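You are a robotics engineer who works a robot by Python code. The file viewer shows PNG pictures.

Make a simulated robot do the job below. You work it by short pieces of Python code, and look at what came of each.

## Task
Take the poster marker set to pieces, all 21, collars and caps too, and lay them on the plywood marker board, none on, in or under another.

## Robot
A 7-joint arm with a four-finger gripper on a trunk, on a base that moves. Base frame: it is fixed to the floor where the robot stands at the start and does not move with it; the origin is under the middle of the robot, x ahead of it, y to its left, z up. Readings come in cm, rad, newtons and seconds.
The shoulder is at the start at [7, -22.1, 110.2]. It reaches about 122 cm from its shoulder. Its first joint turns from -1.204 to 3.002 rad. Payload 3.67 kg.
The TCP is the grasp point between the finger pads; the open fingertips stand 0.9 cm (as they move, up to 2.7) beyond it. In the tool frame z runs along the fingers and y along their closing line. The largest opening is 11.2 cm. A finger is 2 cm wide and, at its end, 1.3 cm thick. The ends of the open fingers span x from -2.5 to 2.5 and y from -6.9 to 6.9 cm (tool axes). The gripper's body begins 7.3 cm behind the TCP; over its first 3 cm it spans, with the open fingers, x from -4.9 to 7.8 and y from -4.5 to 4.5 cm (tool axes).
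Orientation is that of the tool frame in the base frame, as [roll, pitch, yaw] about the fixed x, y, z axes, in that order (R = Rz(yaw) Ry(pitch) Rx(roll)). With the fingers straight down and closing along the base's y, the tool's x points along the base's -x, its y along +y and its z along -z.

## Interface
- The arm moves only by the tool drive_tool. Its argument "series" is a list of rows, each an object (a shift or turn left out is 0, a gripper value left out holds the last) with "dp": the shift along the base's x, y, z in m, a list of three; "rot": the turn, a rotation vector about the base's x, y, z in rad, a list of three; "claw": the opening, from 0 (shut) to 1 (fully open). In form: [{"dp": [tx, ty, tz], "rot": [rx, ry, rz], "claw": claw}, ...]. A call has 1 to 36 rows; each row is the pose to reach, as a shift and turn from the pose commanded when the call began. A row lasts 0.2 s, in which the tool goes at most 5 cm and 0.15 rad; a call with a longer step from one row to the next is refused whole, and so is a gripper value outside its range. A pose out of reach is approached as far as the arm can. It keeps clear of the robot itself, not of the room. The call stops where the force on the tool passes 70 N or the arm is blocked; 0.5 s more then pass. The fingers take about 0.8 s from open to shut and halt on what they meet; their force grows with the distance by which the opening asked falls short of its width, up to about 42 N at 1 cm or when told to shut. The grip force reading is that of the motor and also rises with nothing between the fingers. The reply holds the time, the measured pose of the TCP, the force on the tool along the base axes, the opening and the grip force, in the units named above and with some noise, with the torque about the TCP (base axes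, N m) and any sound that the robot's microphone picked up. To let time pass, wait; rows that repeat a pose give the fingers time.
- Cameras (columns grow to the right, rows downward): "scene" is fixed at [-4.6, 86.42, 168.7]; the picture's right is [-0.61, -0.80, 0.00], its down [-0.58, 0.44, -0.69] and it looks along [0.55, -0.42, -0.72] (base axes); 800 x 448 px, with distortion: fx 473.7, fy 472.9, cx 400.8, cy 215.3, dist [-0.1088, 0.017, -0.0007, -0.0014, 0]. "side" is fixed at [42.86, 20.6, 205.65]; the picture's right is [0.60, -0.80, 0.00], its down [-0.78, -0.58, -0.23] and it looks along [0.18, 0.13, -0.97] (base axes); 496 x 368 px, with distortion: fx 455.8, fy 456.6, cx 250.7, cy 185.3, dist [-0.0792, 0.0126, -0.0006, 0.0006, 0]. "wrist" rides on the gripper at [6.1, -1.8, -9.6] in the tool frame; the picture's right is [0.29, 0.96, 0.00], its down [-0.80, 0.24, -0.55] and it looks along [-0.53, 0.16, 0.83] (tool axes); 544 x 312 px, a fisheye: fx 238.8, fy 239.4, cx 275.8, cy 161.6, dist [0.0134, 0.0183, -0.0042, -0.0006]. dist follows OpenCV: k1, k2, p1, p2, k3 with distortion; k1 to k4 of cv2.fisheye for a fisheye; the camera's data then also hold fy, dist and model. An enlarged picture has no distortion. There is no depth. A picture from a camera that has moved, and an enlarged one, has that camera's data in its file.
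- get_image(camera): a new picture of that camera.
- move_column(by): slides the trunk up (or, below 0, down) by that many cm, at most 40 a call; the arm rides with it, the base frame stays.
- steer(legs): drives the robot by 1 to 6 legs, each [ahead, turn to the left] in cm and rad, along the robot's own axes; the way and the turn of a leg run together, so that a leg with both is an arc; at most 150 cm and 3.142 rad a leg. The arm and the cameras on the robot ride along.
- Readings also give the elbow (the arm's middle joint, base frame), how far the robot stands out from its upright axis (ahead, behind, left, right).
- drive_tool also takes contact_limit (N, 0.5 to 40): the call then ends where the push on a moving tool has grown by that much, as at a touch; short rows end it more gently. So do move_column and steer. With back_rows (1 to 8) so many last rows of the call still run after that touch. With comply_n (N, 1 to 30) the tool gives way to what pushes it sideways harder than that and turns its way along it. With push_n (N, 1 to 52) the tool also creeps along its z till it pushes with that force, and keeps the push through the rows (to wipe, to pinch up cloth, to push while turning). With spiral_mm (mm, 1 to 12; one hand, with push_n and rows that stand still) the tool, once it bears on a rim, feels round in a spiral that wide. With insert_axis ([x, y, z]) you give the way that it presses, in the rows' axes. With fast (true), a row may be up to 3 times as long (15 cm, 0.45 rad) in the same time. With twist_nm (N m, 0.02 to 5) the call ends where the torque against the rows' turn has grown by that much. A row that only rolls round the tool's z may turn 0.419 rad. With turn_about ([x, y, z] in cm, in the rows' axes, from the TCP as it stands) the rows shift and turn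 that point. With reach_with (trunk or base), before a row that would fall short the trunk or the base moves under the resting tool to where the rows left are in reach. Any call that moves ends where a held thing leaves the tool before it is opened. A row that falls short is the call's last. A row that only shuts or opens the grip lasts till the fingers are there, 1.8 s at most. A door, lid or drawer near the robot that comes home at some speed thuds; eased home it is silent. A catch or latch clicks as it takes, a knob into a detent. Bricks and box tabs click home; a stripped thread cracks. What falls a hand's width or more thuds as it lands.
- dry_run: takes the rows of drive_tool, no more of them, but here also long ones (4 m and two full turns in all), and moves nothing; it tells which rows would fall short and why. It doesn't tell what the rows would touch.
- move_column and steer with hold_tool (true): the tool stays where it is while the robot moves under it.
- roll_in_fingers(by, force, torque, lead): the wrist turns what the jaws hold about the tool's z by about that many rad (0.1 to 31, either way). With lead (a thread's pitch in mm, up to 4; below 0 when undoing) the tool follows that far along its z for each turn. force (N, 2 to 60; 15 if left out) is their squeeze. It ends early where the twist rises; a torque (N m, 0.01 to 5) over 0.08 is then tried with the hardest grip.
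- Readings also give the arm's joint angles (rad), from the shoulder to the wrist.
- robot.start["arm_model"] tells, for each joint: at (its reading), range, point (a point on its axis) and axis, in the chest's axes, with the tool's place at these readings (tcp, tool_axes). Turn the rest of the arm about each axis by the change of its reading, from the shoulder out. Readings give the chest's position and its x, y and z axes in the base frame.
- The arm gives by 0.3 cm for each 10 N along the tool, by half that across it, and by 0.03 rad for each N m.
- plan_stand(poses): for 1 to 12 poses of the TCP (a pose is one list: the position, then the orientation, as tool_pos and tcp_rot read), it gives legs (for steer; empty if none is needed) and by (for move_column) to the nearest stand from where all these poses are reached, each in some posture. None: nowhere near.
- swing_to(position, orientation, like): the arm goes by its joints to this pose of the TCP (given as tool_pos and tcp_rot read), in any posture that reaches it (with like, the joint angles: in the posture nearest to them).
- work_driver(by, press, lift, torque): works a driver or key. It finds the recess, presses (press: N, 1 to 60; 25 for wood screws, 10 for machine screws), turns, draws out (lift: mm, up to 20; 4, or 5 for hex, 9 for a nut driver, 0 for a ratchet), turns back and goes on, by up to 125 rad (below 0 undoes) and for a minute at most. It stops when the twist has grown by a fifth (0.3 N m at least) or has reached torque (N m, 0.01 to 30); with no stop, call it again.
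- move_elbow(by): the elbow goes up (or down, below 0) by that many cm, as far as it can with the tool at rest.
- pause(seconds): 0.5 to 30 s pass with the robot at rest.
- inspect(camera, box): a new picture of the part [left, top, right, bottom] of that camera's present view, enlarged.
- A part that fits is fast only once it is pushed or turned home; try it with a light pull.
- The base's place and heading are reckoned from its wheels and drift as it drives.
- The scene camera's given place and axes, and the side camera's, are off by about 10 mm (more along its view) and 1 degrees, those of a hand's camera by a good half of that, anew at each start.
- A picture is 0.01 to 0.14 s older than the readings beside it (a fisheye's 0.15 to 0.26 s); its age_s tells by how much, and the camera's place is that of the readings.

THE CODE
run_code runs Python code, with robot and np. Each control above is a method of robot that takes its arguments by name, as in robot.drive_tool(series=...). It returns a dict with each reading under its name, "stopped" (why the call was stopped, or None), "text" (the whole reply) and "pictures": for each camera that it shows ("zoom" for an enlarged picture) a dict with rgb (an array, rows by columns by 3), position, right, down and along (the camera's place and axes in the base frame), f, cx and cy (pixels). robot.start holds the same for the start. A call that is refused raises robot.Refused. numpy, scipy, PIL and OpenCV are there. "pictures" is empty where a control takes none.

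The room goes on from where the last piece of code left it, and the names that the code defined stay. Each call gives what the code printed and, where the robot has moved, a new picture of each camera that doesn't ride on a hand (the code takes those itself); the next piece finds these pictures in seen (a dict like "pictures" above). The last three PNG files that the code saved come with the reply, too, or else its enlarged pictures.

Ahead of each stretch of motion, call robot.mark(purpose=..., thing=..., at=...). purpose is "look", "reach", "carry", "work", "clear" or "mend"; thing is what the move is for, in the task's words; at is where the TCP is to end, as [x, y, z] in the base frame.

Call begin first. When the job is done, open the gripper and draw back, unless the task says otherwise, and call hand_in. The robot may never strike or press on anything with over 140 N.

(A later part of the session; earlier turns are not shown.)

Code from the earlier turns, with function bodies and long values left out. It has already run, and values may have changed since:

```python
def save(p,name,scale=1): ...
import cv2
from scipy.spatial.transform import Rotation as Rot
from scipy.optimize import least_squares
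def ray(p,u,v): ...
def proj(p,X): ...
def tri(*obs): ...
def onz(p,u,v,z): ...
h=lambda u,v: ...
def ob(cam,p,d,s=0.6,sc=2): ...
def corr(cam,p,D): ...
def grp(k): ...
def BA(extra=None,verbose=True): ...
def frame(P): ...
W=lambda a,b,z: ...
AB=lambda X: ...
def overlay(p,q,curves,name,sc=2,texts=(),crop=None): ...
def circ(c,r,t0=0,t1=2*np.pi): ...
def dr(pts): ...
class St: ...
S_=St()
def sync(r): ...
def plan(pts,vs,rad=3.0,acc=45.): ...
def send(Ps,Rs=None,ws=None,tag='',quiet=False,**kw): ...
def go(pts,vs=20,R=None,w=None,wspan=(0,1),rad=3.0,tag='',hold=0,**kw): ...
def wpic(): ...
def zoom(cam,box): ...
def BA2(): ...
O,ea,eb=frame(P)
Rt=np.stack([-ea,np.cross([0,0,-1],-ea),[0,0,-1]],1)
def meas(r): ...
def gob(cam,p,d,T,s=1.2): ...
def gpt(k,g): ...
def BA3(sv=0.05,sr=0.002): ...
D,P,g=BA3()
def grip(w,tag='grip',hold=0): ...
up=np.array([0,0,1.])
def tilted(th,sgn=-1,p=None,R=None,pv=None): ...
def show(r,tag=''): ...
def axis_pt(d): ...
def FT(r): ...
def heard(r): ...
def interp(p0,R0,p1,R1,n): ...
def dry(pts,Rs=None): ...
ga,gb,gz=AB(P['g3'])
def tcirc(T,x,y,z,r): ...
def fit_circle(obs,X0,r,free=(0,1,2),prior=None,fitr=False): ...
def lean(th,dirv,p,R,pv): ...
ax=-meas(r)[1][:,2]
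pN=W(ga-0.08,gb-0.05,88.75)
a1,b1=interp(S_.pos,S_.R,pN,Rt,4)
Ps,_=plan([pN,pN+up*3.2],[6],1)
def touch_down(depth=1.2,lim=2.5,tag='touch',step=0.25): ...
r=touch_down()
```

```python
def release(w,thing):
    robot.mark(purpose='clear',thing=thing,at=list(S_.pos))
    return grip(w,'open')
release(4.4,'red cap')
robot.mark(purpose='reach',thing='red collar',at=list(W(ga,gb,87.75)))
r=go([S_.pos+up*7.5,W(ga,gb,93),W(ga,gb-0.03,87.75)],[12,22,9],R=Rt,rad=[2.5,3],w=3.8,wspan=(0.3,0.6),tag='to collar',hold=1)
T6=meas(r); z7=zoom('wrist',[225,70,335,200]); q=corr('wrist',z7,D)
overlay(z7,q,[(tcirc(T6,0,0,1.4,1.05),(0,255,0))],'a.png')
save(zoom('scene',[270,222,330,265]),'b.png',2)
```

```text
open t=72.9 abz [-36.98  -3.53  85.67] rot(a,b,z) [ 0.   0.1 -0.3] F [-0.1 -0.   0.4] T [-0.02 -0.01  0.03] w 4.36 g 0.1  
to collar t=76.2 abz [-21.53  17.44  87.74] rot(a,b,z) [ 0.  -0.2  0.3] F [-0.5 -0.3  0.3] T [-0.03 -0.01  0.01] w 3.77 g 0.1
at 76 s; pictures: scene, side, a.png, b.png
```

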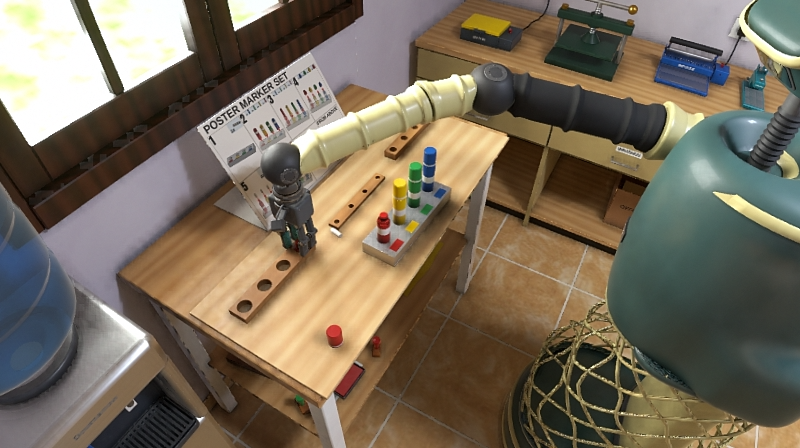

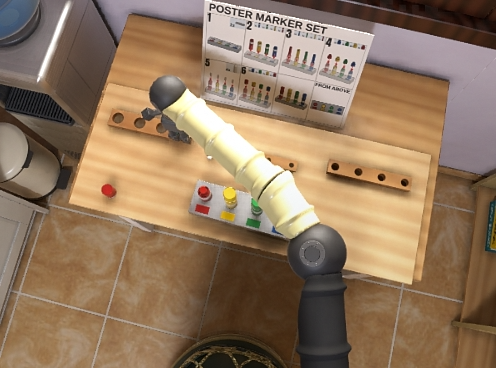

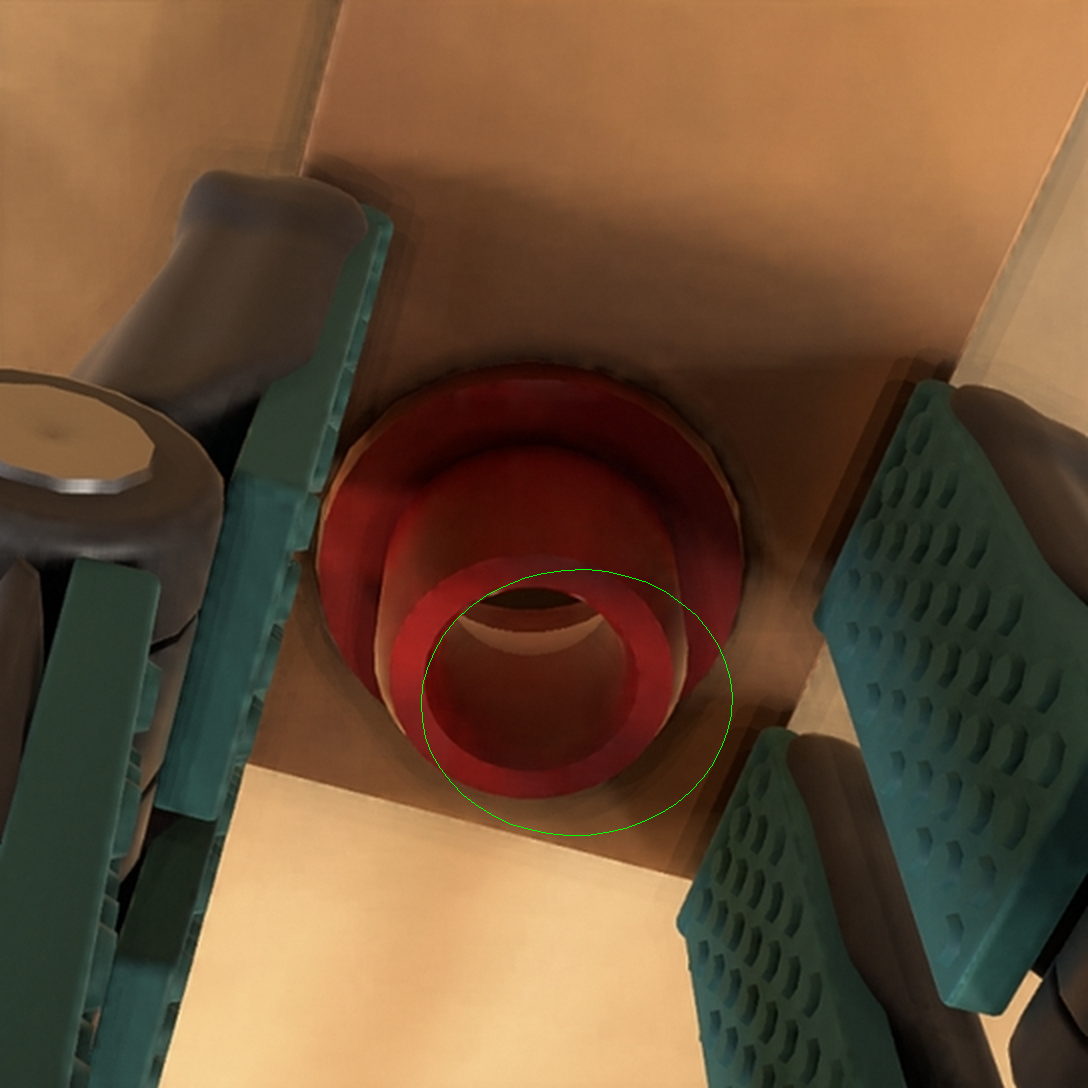

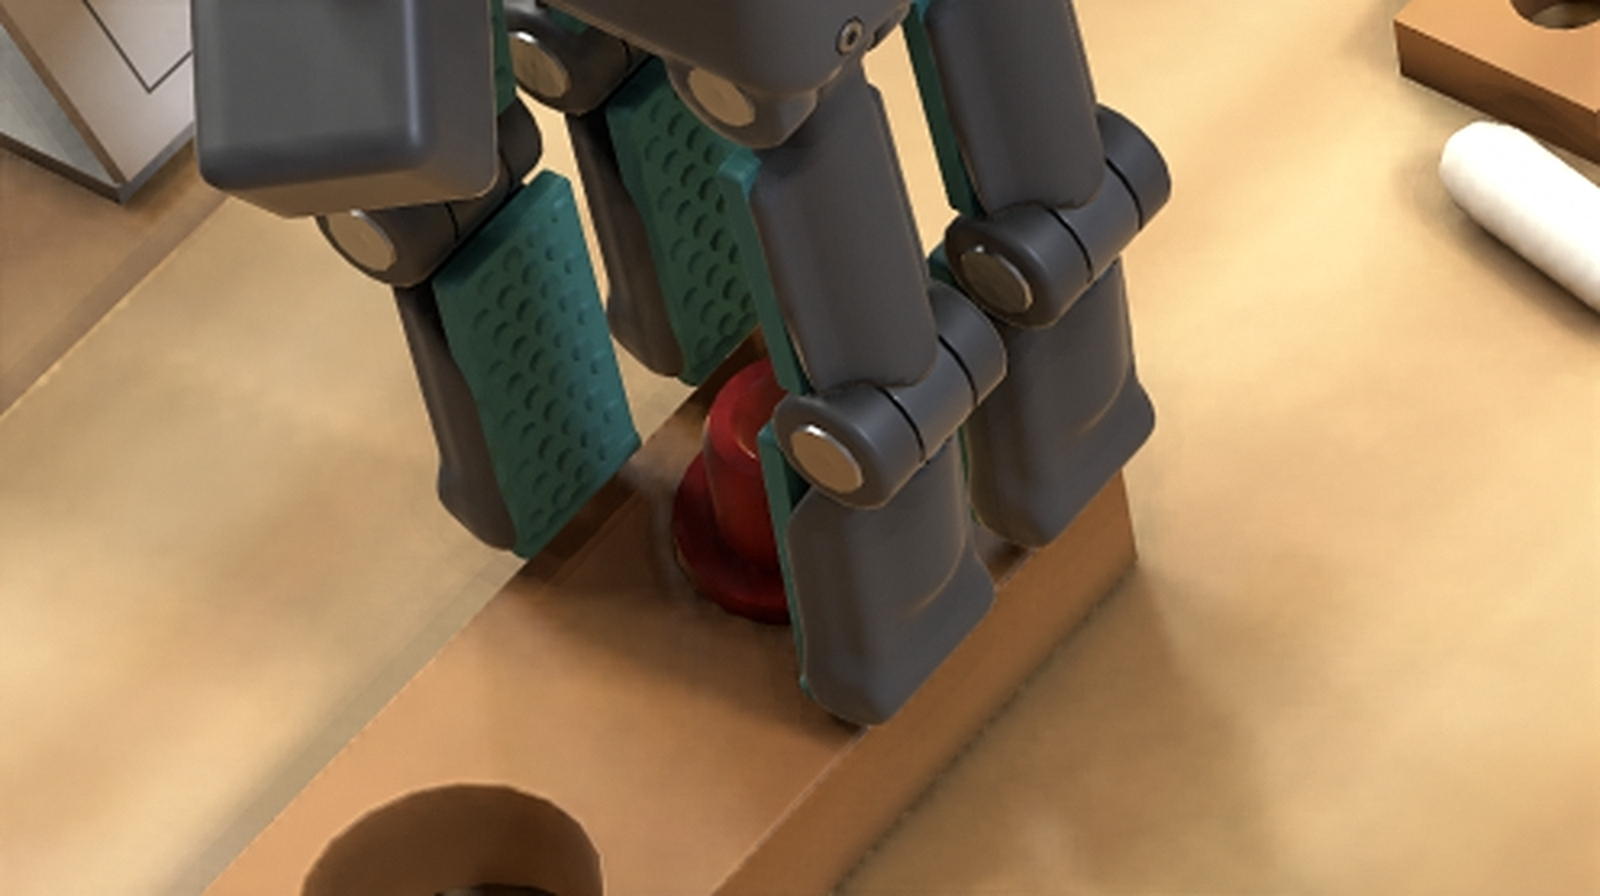

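```python
p=S_.pos-0.3*eb+0.05*ea
r=send([p,p,p],[Rt]*3,[3.0,1.5,1.5],tag='grip collar')
save(zoom('wrist',[225,70,335,200]),'a.png',2)
if 1.7<r['gripper_width']<2.3 and np.abs(FT(r)[0]).max()<6:
    robot.mark(purpose='carry',thing='red collar',at=list(W(-37,4.5,87.75)))
    r=go([S_.pos+up*4.5,W(-37,4.5,92),W(-37,4.5,88.3)],[6,20,10],R=Rt,rad=[1.5,3],tag='carry')
    r=touch_down()
save(zoom('scene',[250,270,340,345]),'b.png',2)
```

```text
grip collar t=77.0 abz [-21.42  17.26  87.81] rot(a,b,z) [ 0.2 -0.1  0.3] F [-2.6  2.5  2.3] T [0.08 0.04 0.02] w 1.81 g 11.5  
carry t=79.8 abz [-37.06   4.58  88.27] rot(a,b,z) [-0.1 -0.2  0.3] F [-0.1 -0.4  0.1] T [-0.03  0.03  0.01] w 1.81 g 11.4  
touch t=81.1 abz [-37.11   4.69  87.83] rot(a,b,z) [-0.  -0.2  0.3] F [ 0.3 -0.1  0.2] T [ 0.01 -0.02 -0.02] w 1.81 g 11.2 STOP stopped in row 4: the force on the tool changed by as much as was aske
at 81 s; pictures: scene, side, a.png, b.png
```

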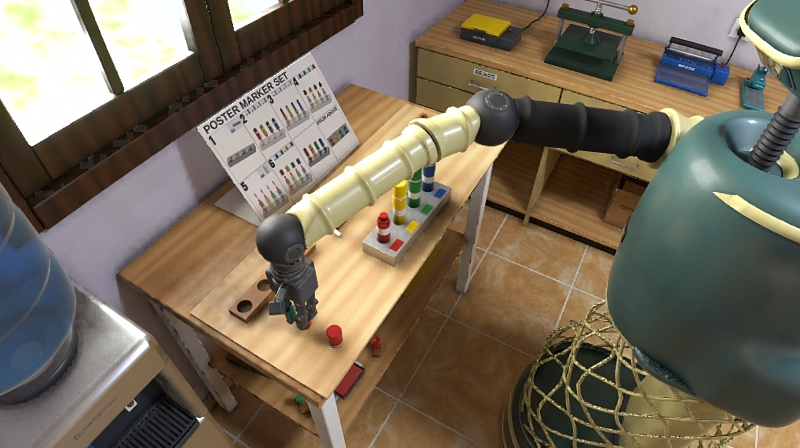

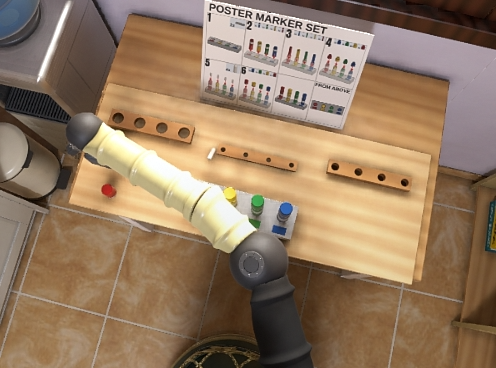

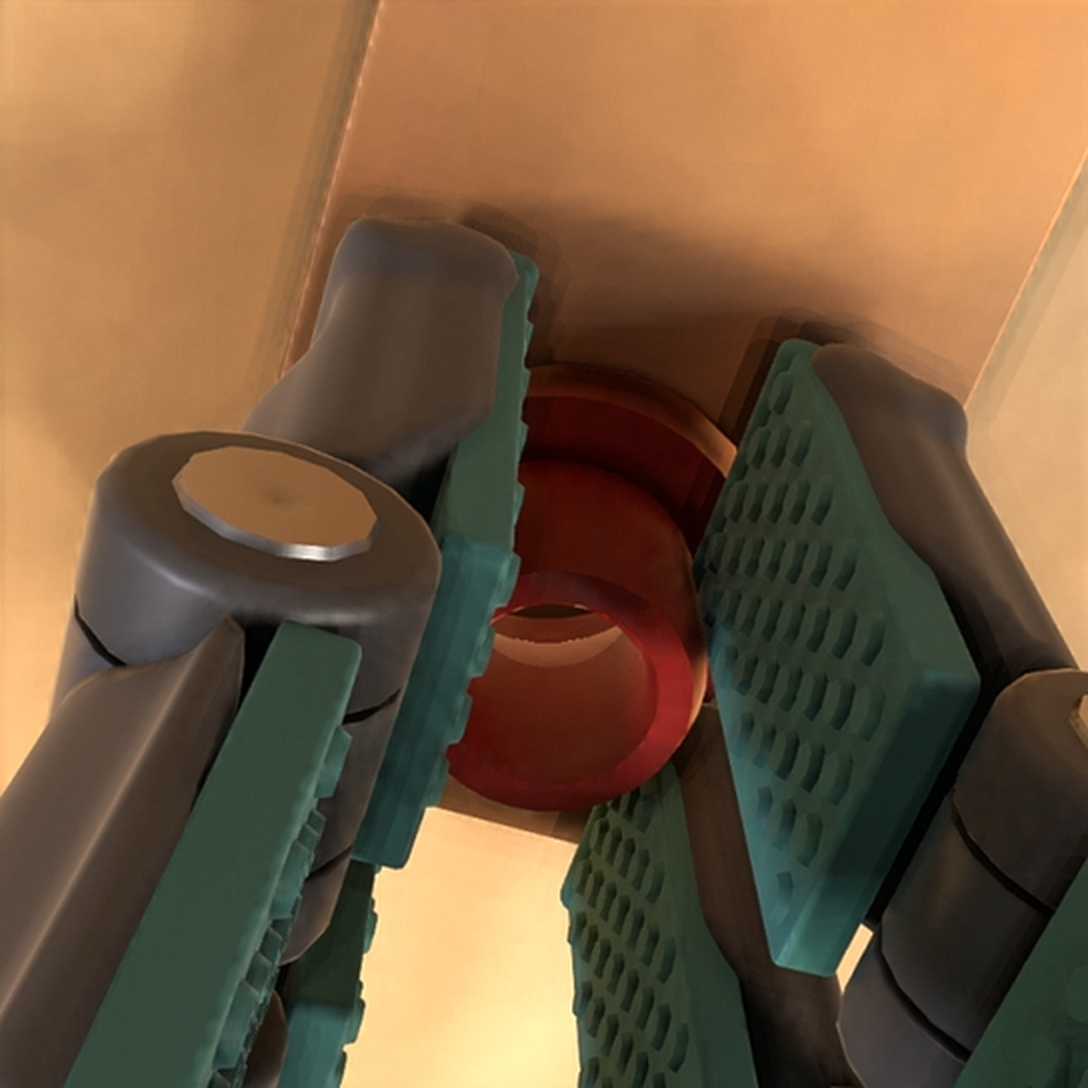

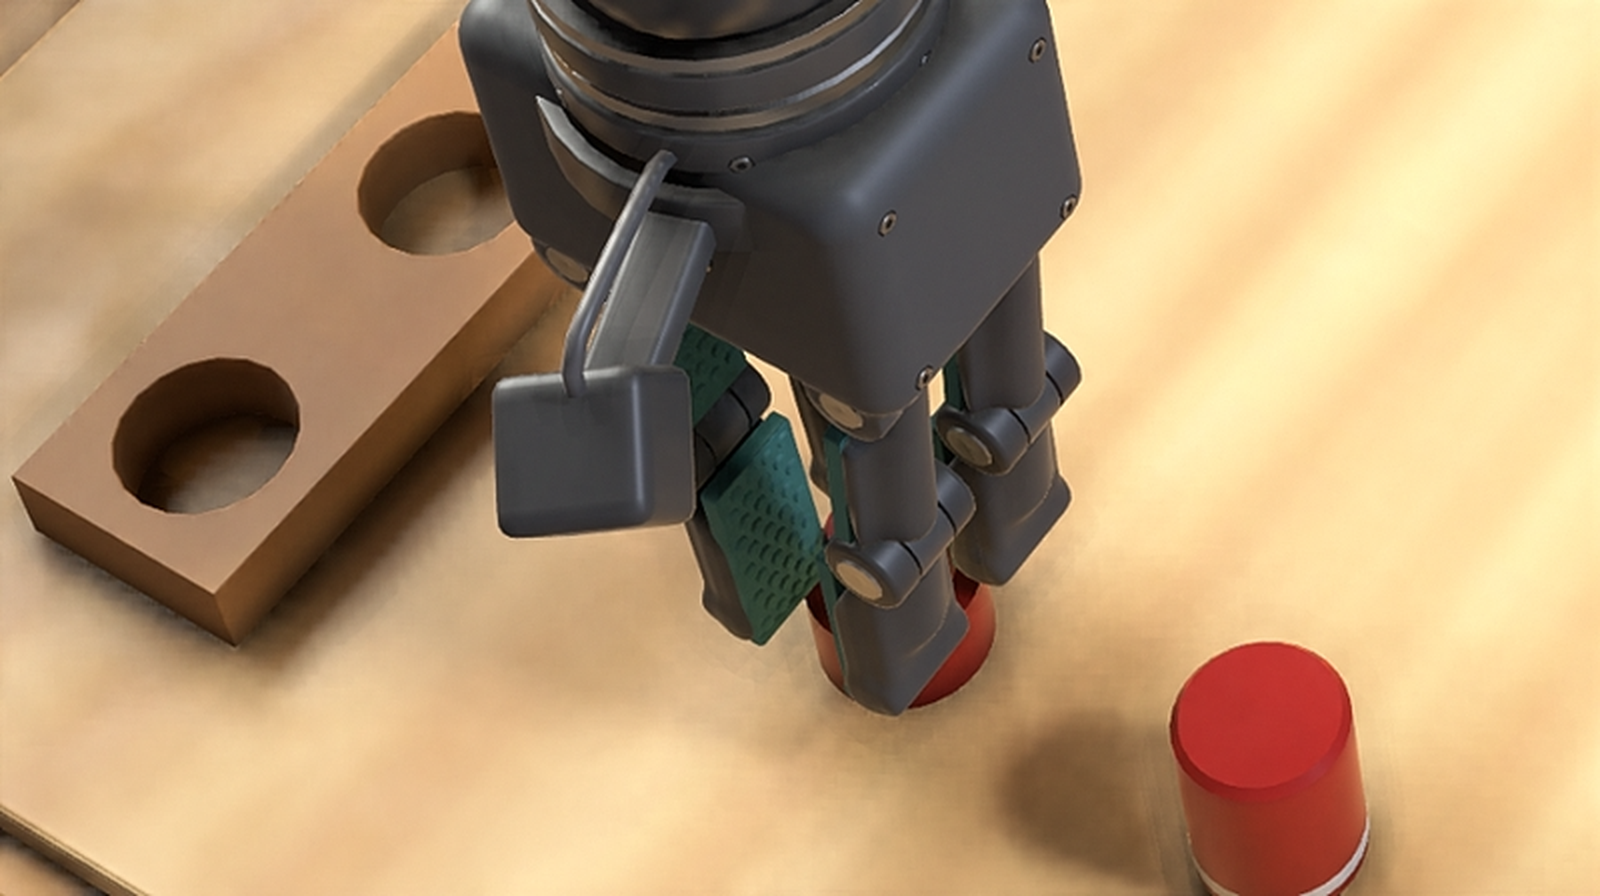

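```python
import colorsys
from matplotlib.path import Path as _P
```

```text
Traceback (most recent call last):
  File "code45", line 2, in <module>
    from matplotlib.path import Path as _P
ModuleNotFoundError: No module named 'matplotlib'
at 81 s; pictures: none, as the robot has not moved
```

```python
LAB0=[np.array([P['l%d%s'%(i,c)] for c in ['FL','FR','BR','BL']]) for i in range(4)]
SOCK0=[P['cap%d'%i]*[1,1,0] for i in range(4)]
STAND=np.array([0,0.45,-0.04])  # da, db, turn
def st_apply(X,s):
    X=np.atleast_2d(X); Q=Rot.from_rotvec([0,0,s[2]]).as_matrix()
    return (X-O)@Q.T+O+s[0]*ea+s[1]*eb
def colmask(rgb,i):
    hsv=cv2.cvtColor(np.asarray(rgb).astype(np.uint8),cv2.COLOR_RGB2HSV); H,Sa,V=[hsv[...,k].astype(int) for k in range(3)]
    return [((H<8)|(H>170))&(Sa>130),(H>20)&(H<34)&(Sa>170),(H>50)&(H<80)&(Sa>90),(H>98)&(H<120)&(Sa>110)][i]&(V>50)
def stand_pose(cam='scene',box=[360,165,460,270],verbose=True):
    global STAND
    z=zoom(cam,box); q=corr(cam,z,D); pts=[]
    for i in range(4):
        uv=proj(q,st_apply(LAB0[i],STAND)); area=cv2.contourArea(uv.astype(np.float32)); c=uv.mean(0)
        n,lab,stt,cen=cv2.connectedComponentsWithStats(colmask(z['rgb'],i).astype(np.uint8))
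        best=[(np.linalg.norm(cen[k]-c),k) for k in range(1,n) if abs(stt[k,4]/area-1)<0.12 and np.linalg.norm(cen[k]-c)<35]
        if best: pts.append((i,onz(q,*cen[min(best)[1]],LAB0[i][0,2])))
    if len(pts)>=2:
        s=least_squares(lambda s:np.concatenate([(st_apply(LAB0[i].mean(0),s)[0]-X)[:2] for i,X in pts]),STAND); STAND=s.x
        if verbose: print('stand',STAND[:2],np.degrees(STAND[2]).round(2),'labels',[i for i,_ in pts],'err',np.abs(s.fun).max().round(3))
    else: print('stand: too few labels',len(pts))
    return z
def sock(i): return st_apply(SOCK0[i],STAND)[0]
z=stand_pose(); save(z,'a.png',2); print([AB(sock(i))[:2] for i in range(4)])
```

```text
stand [-0.17  0.54] -2.05 labels [0, 1, 2, 3] err 0.015
[array([-10.64,   0.95]), array([-3.67,  0.72]), array([3.31, 0.48]), array([10.26,  0.24])]
at 81 s; pictures: a.png
```

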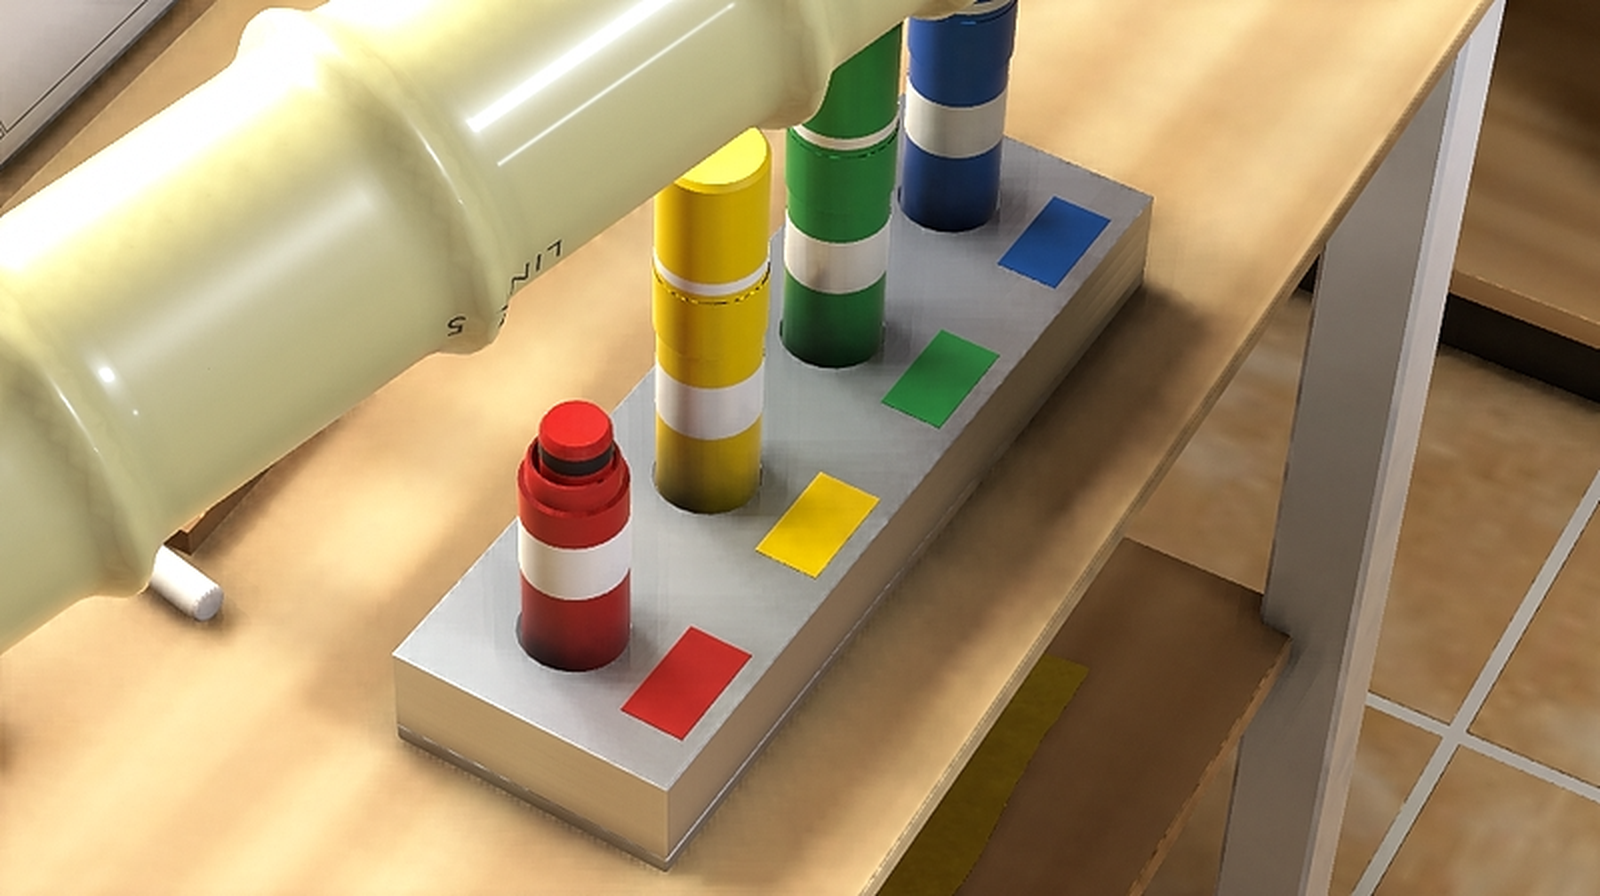

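```python
release(3.6,'red collar')
c=sock(1); robot.mark(purpose='reach',thing='yellow cap',at=list(c+up*97.8))
r=go([S_.pos+up*6,c-8*ea+up*104.5,c+up*104.5,c+up*97.8],[12,22,20,9],R=Rt,rad=[3,5,2.2],w=4.6,wspan=(0.2,0.6),tag='to yellow',hold=1)
def cap_check(r,ztop=98.72,name='a.png'):
    T=meas(r); z=zoom('wrist',[205,70,365,240]); q=corr('wrist',z,D)
    overlay(z,q,[(circ([T[0][0],T[0][1],ztop],1.42),(0,0,255))],name); return z,q,T
z,q,T=cap_check(r)
```

```text
open t=81.6 abz [-37.11   4.71  87.8 ] rot(a,b,z) [-0.1 -0.2  0.3] F [-0.1 -0.2  0.4] T [-0.01  0.01  0.  ] w 3.63 g 0.1  
to yellow t=85.2 abz [-3.54  0.62 97.72] rot(a,b,z) [-0.1  0.2 -0.2] F [-1.2  0.3  0.2] T [ 0.01 -0.02 -0.02] w 4.66 g 0.1
at 85 s; pictures: scene, side, a.png
```

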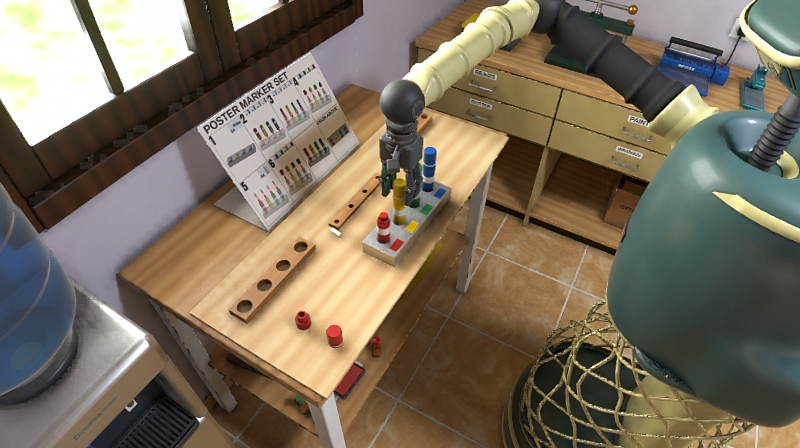

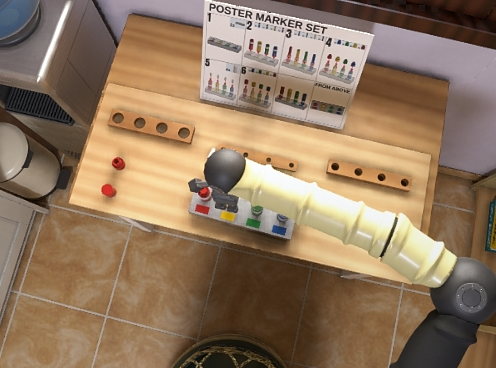

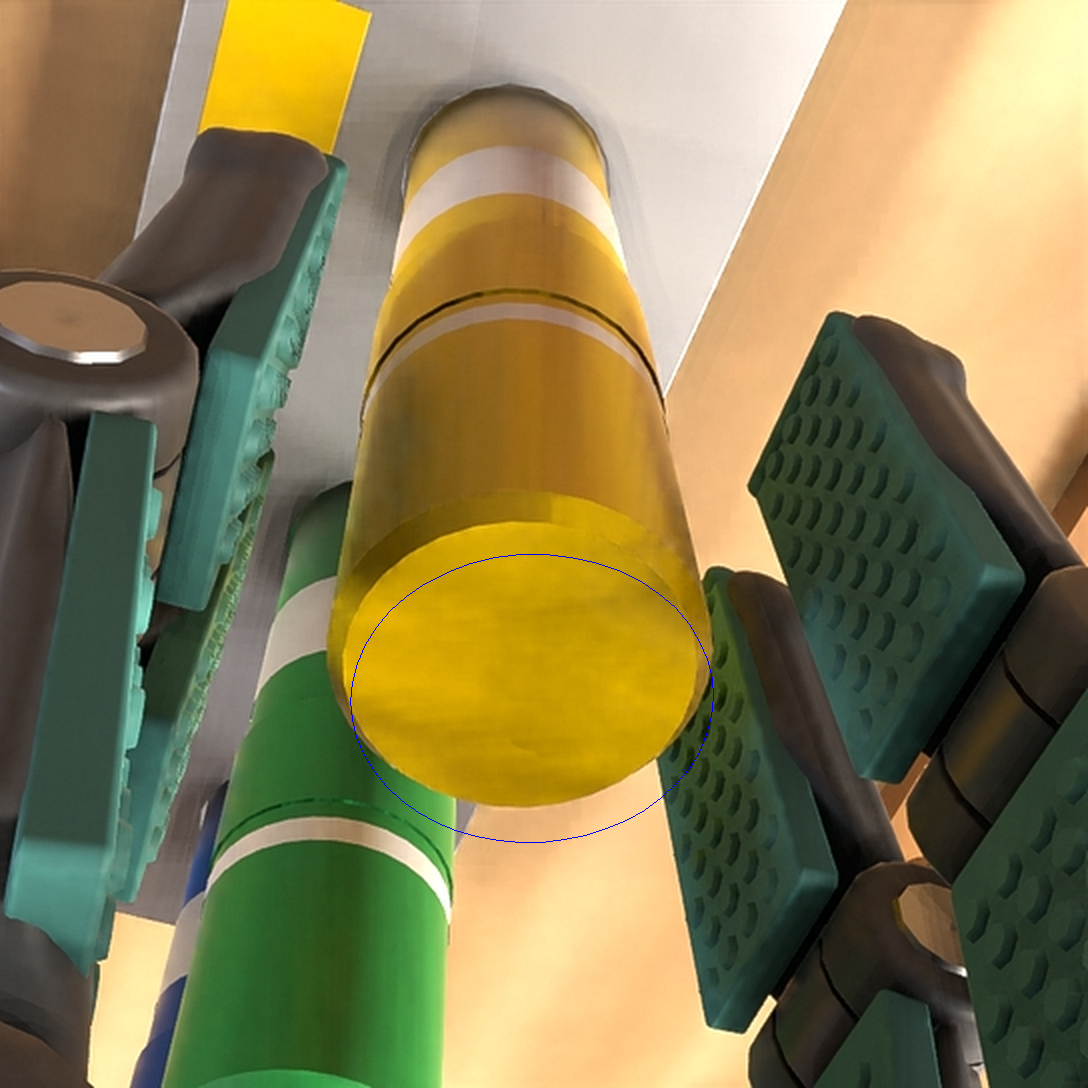

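```python
robot.mark(purpose='work',thing='yellow cap',at=list(c-1.0*ea+up*98.4))
p=S_.pos-0.15*ea-0.03*eb
r=send([p]*3,[Rt]*3,[3.4,0,0],tag='grip')
pG=S_.pos.copy()
r=send([pG-0.25*ea+0.05*up,pG-0.5*ea+0.1*up,pG-0.7*ea+0.1*up,pG-0.7*ea+0.1*up],[Rt]*4,tag='lean'); F,T=FT(r)
for k in range(6):
    if heard(r) or F[0]>4.3: break
    p1=S_.pos-ea*float(np.clip((5.2-F[0])*0.06,0.08,0.2))
    r=send([p1,p1],[Rt]*2,tag='lean%d'%k); F,T=FT(r)
save(zoom('scene',[365,170,435,240]),'b.png',2)
save(zoom('wrist',[235,60,325,160]),'a.png',2)
```

```text
grip t=86.1 abz [-3.6   0.63 97.83] rot(a,b,z) [-0.1  0.4 -0.2] F [-0.2  0.1  0.8] T [ 0.02 -0.01 -0.01] w 2.91 g 41.8  
lean t=87.1 abz [-4.4   0.58 97.96] rot(a,b,z) [-0.  -0.2 -0.3] F [ 5.5 -0.3  1.1] T [-0.03 -0.26  0.03] w 2.91 g 41.6  ['heard: pop']
at 87 s; pictures: scene, side, b.png, a.png
```

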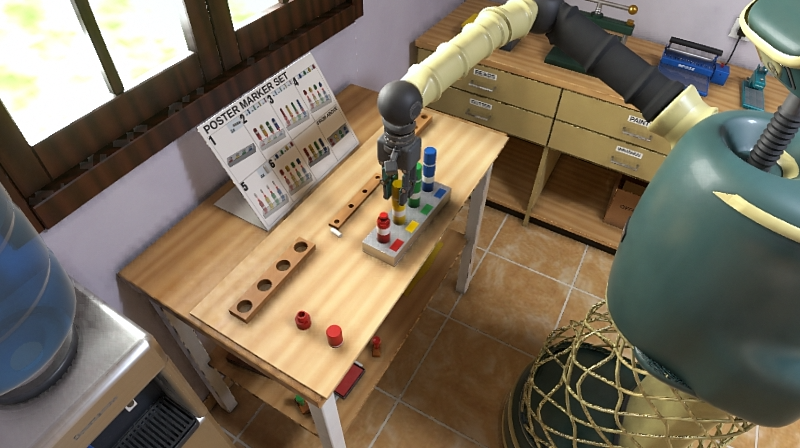

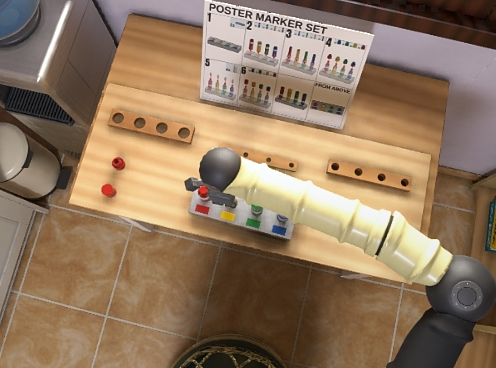

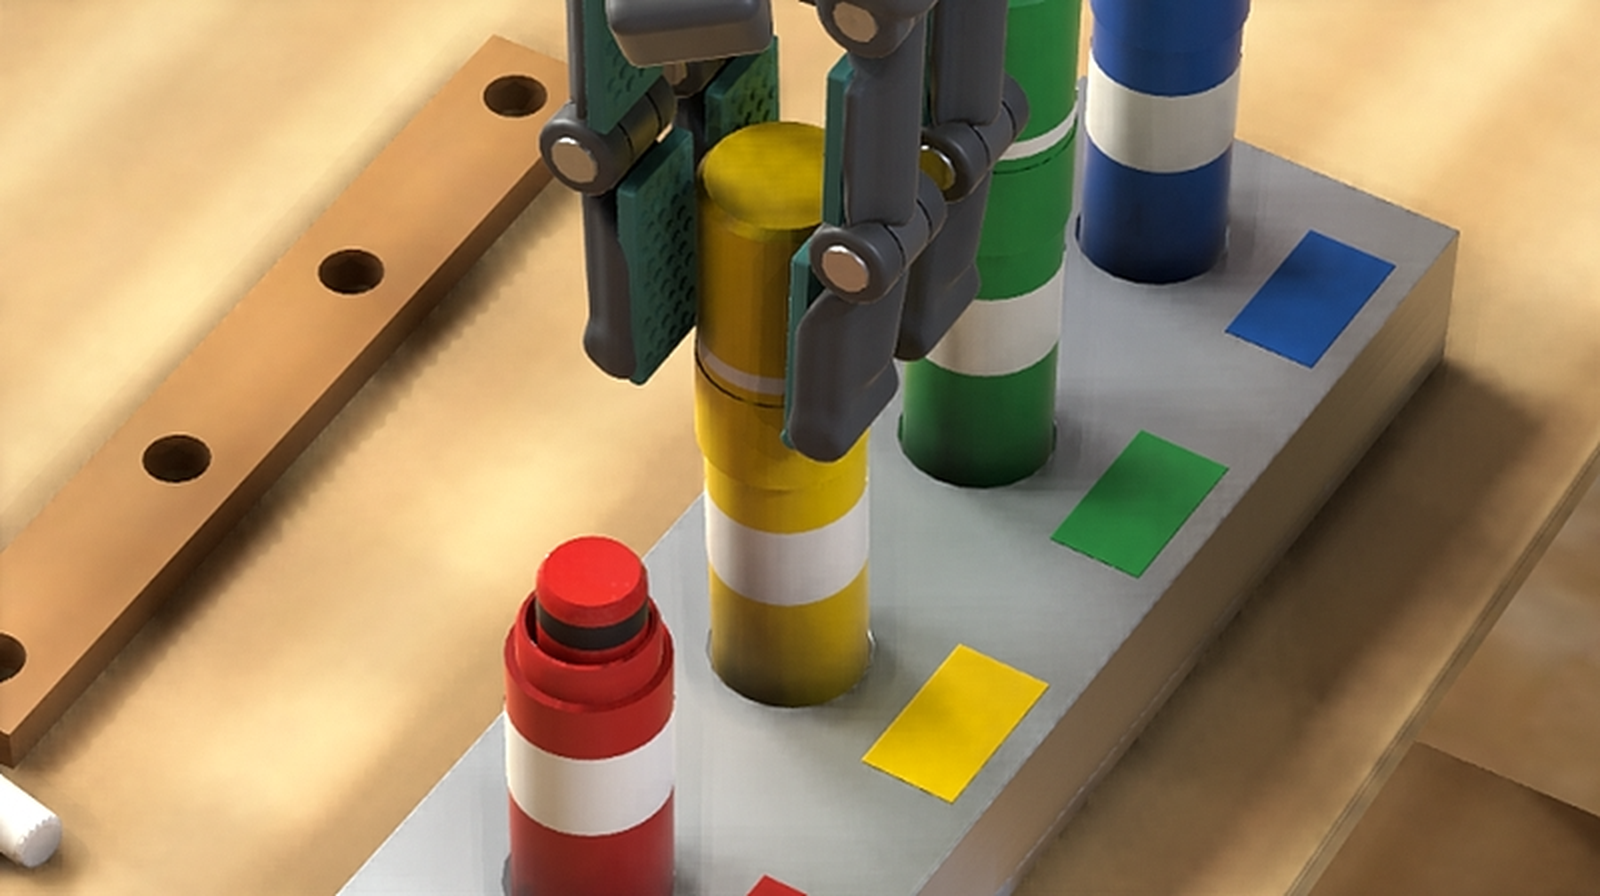

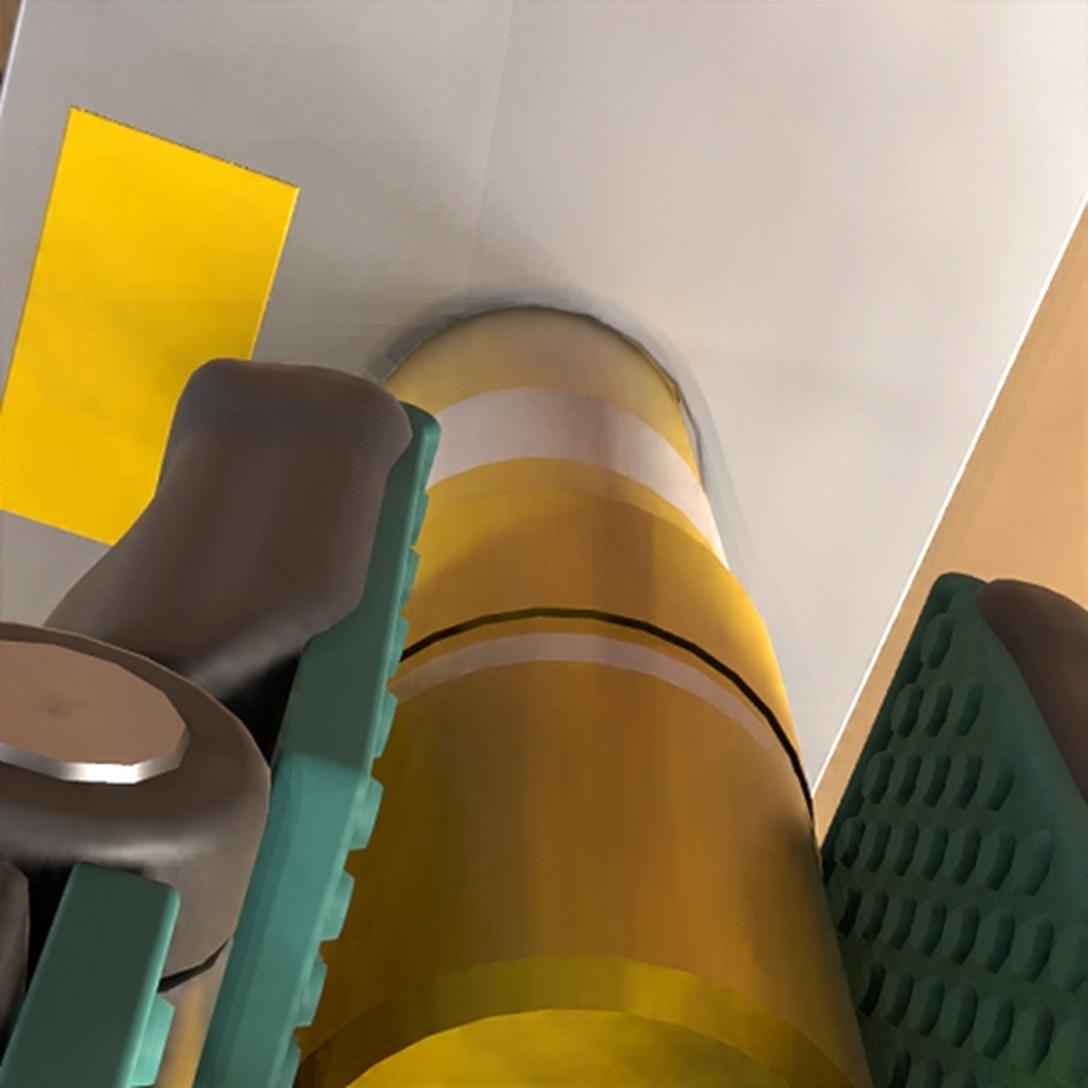

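```python
p=S_.pos.copy()
r=send([p+up*0.15,p+up*0.3,p+up*0.3,p+up*0.3],[Rt]*4,tag='pull'); print(r['text'])
save(zoom('wrist',[235,60,325,160]),'a.png',2)
```

```text
pull t=87.9 abz [-4.29  0.62 98.11] rot(a,b,z) [-0.1  0.  -0.3] F [ 3.8 -0.2 -1.2] T [ 0.01 -0.17  0.01] w 2.91 g 42.0  
time: 87.9
tool_pos: [57.62, 38.95, 98.11]
tcp_rot: [-3.139, 0.0, 1.974]
contact_force: [0.4, -3.1, -1.5]
mean force: [1.3, -3.55, -1.22]
wrist_torque: [-0.15, -0.08, 0.01]
gripper_width: 2.91
grip_force: 42.0
joint angles: [1.906, 0.293, 1.363, 1.71, 1.878, 1.426, -0.194]
elbow: [64.17, -8.4, 126.15]
joints allow a turn about the tool's z of: [3.84, -2.793]
trunk travel left (down, up): [-55.0, 29.0]
robot x, y, heading: [0.13, 0.25, 0.42]
stands out: [73.7, 28.0, 30.0, 41.5]
chest position: [0.08, -0.01, 110.24]
chest axes: [[0.9129, 0.4081, -0.0003], [-0.4081, 0.9129, 0.0005], [0.0004, -0.0003, 1.0]]
at 88 s; pictures: scene, side, a.png
```

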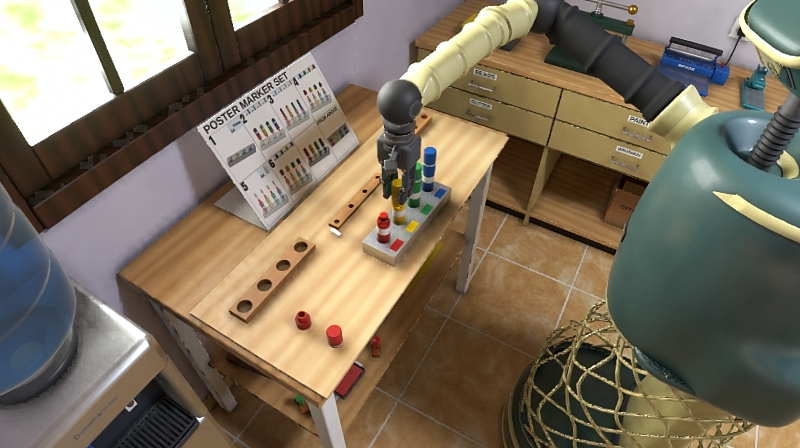

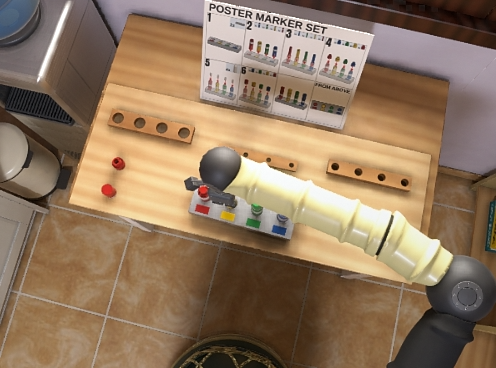

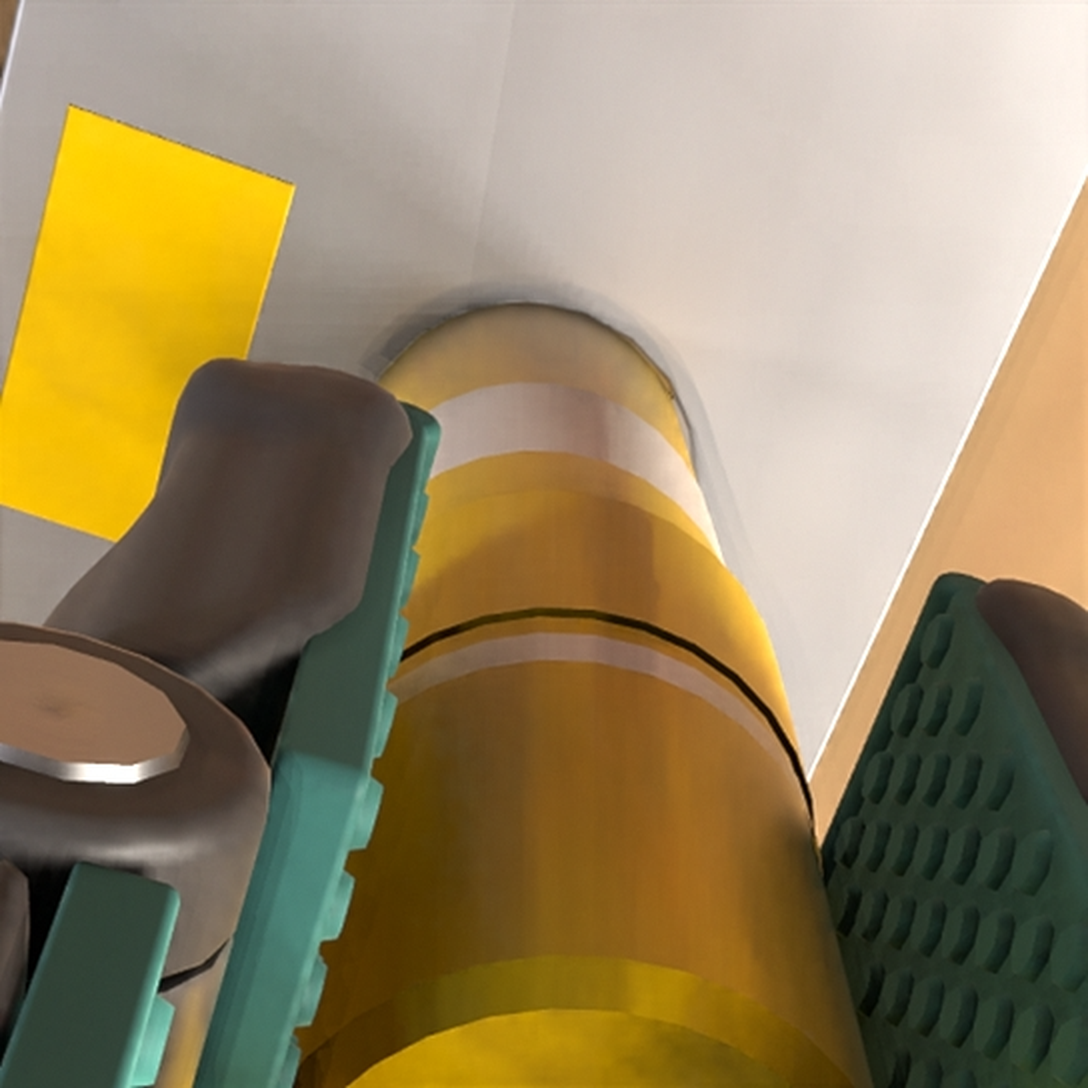

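```python
robot.mark(purpose='carry',thing='yellow cap with collar',at=list(W(-3.65,0.66,104.6)))
r=go([W(-3.65,0.66,98.15),W(-3.65,0.66,101.2)],[2.5,3],R=Rt,rad=0.2,tag='lift',hold=1)
save(zoom('scene',[370,175,430,225]),'b.png',2)
save(zoom('wrist',[235,60,325,160]),'a.png',2)
```

```text
lift t=89.6 abz [ -3.58   0.49 101.11] rot(a,b,z) [-0.   0.3 -0.3] F [ 0.1  0.7 -0.8] T [0.02 0.02 0.01] w 2.91 g 42.1
at 90 s; pictures: scene, side, b.png, a.png
```

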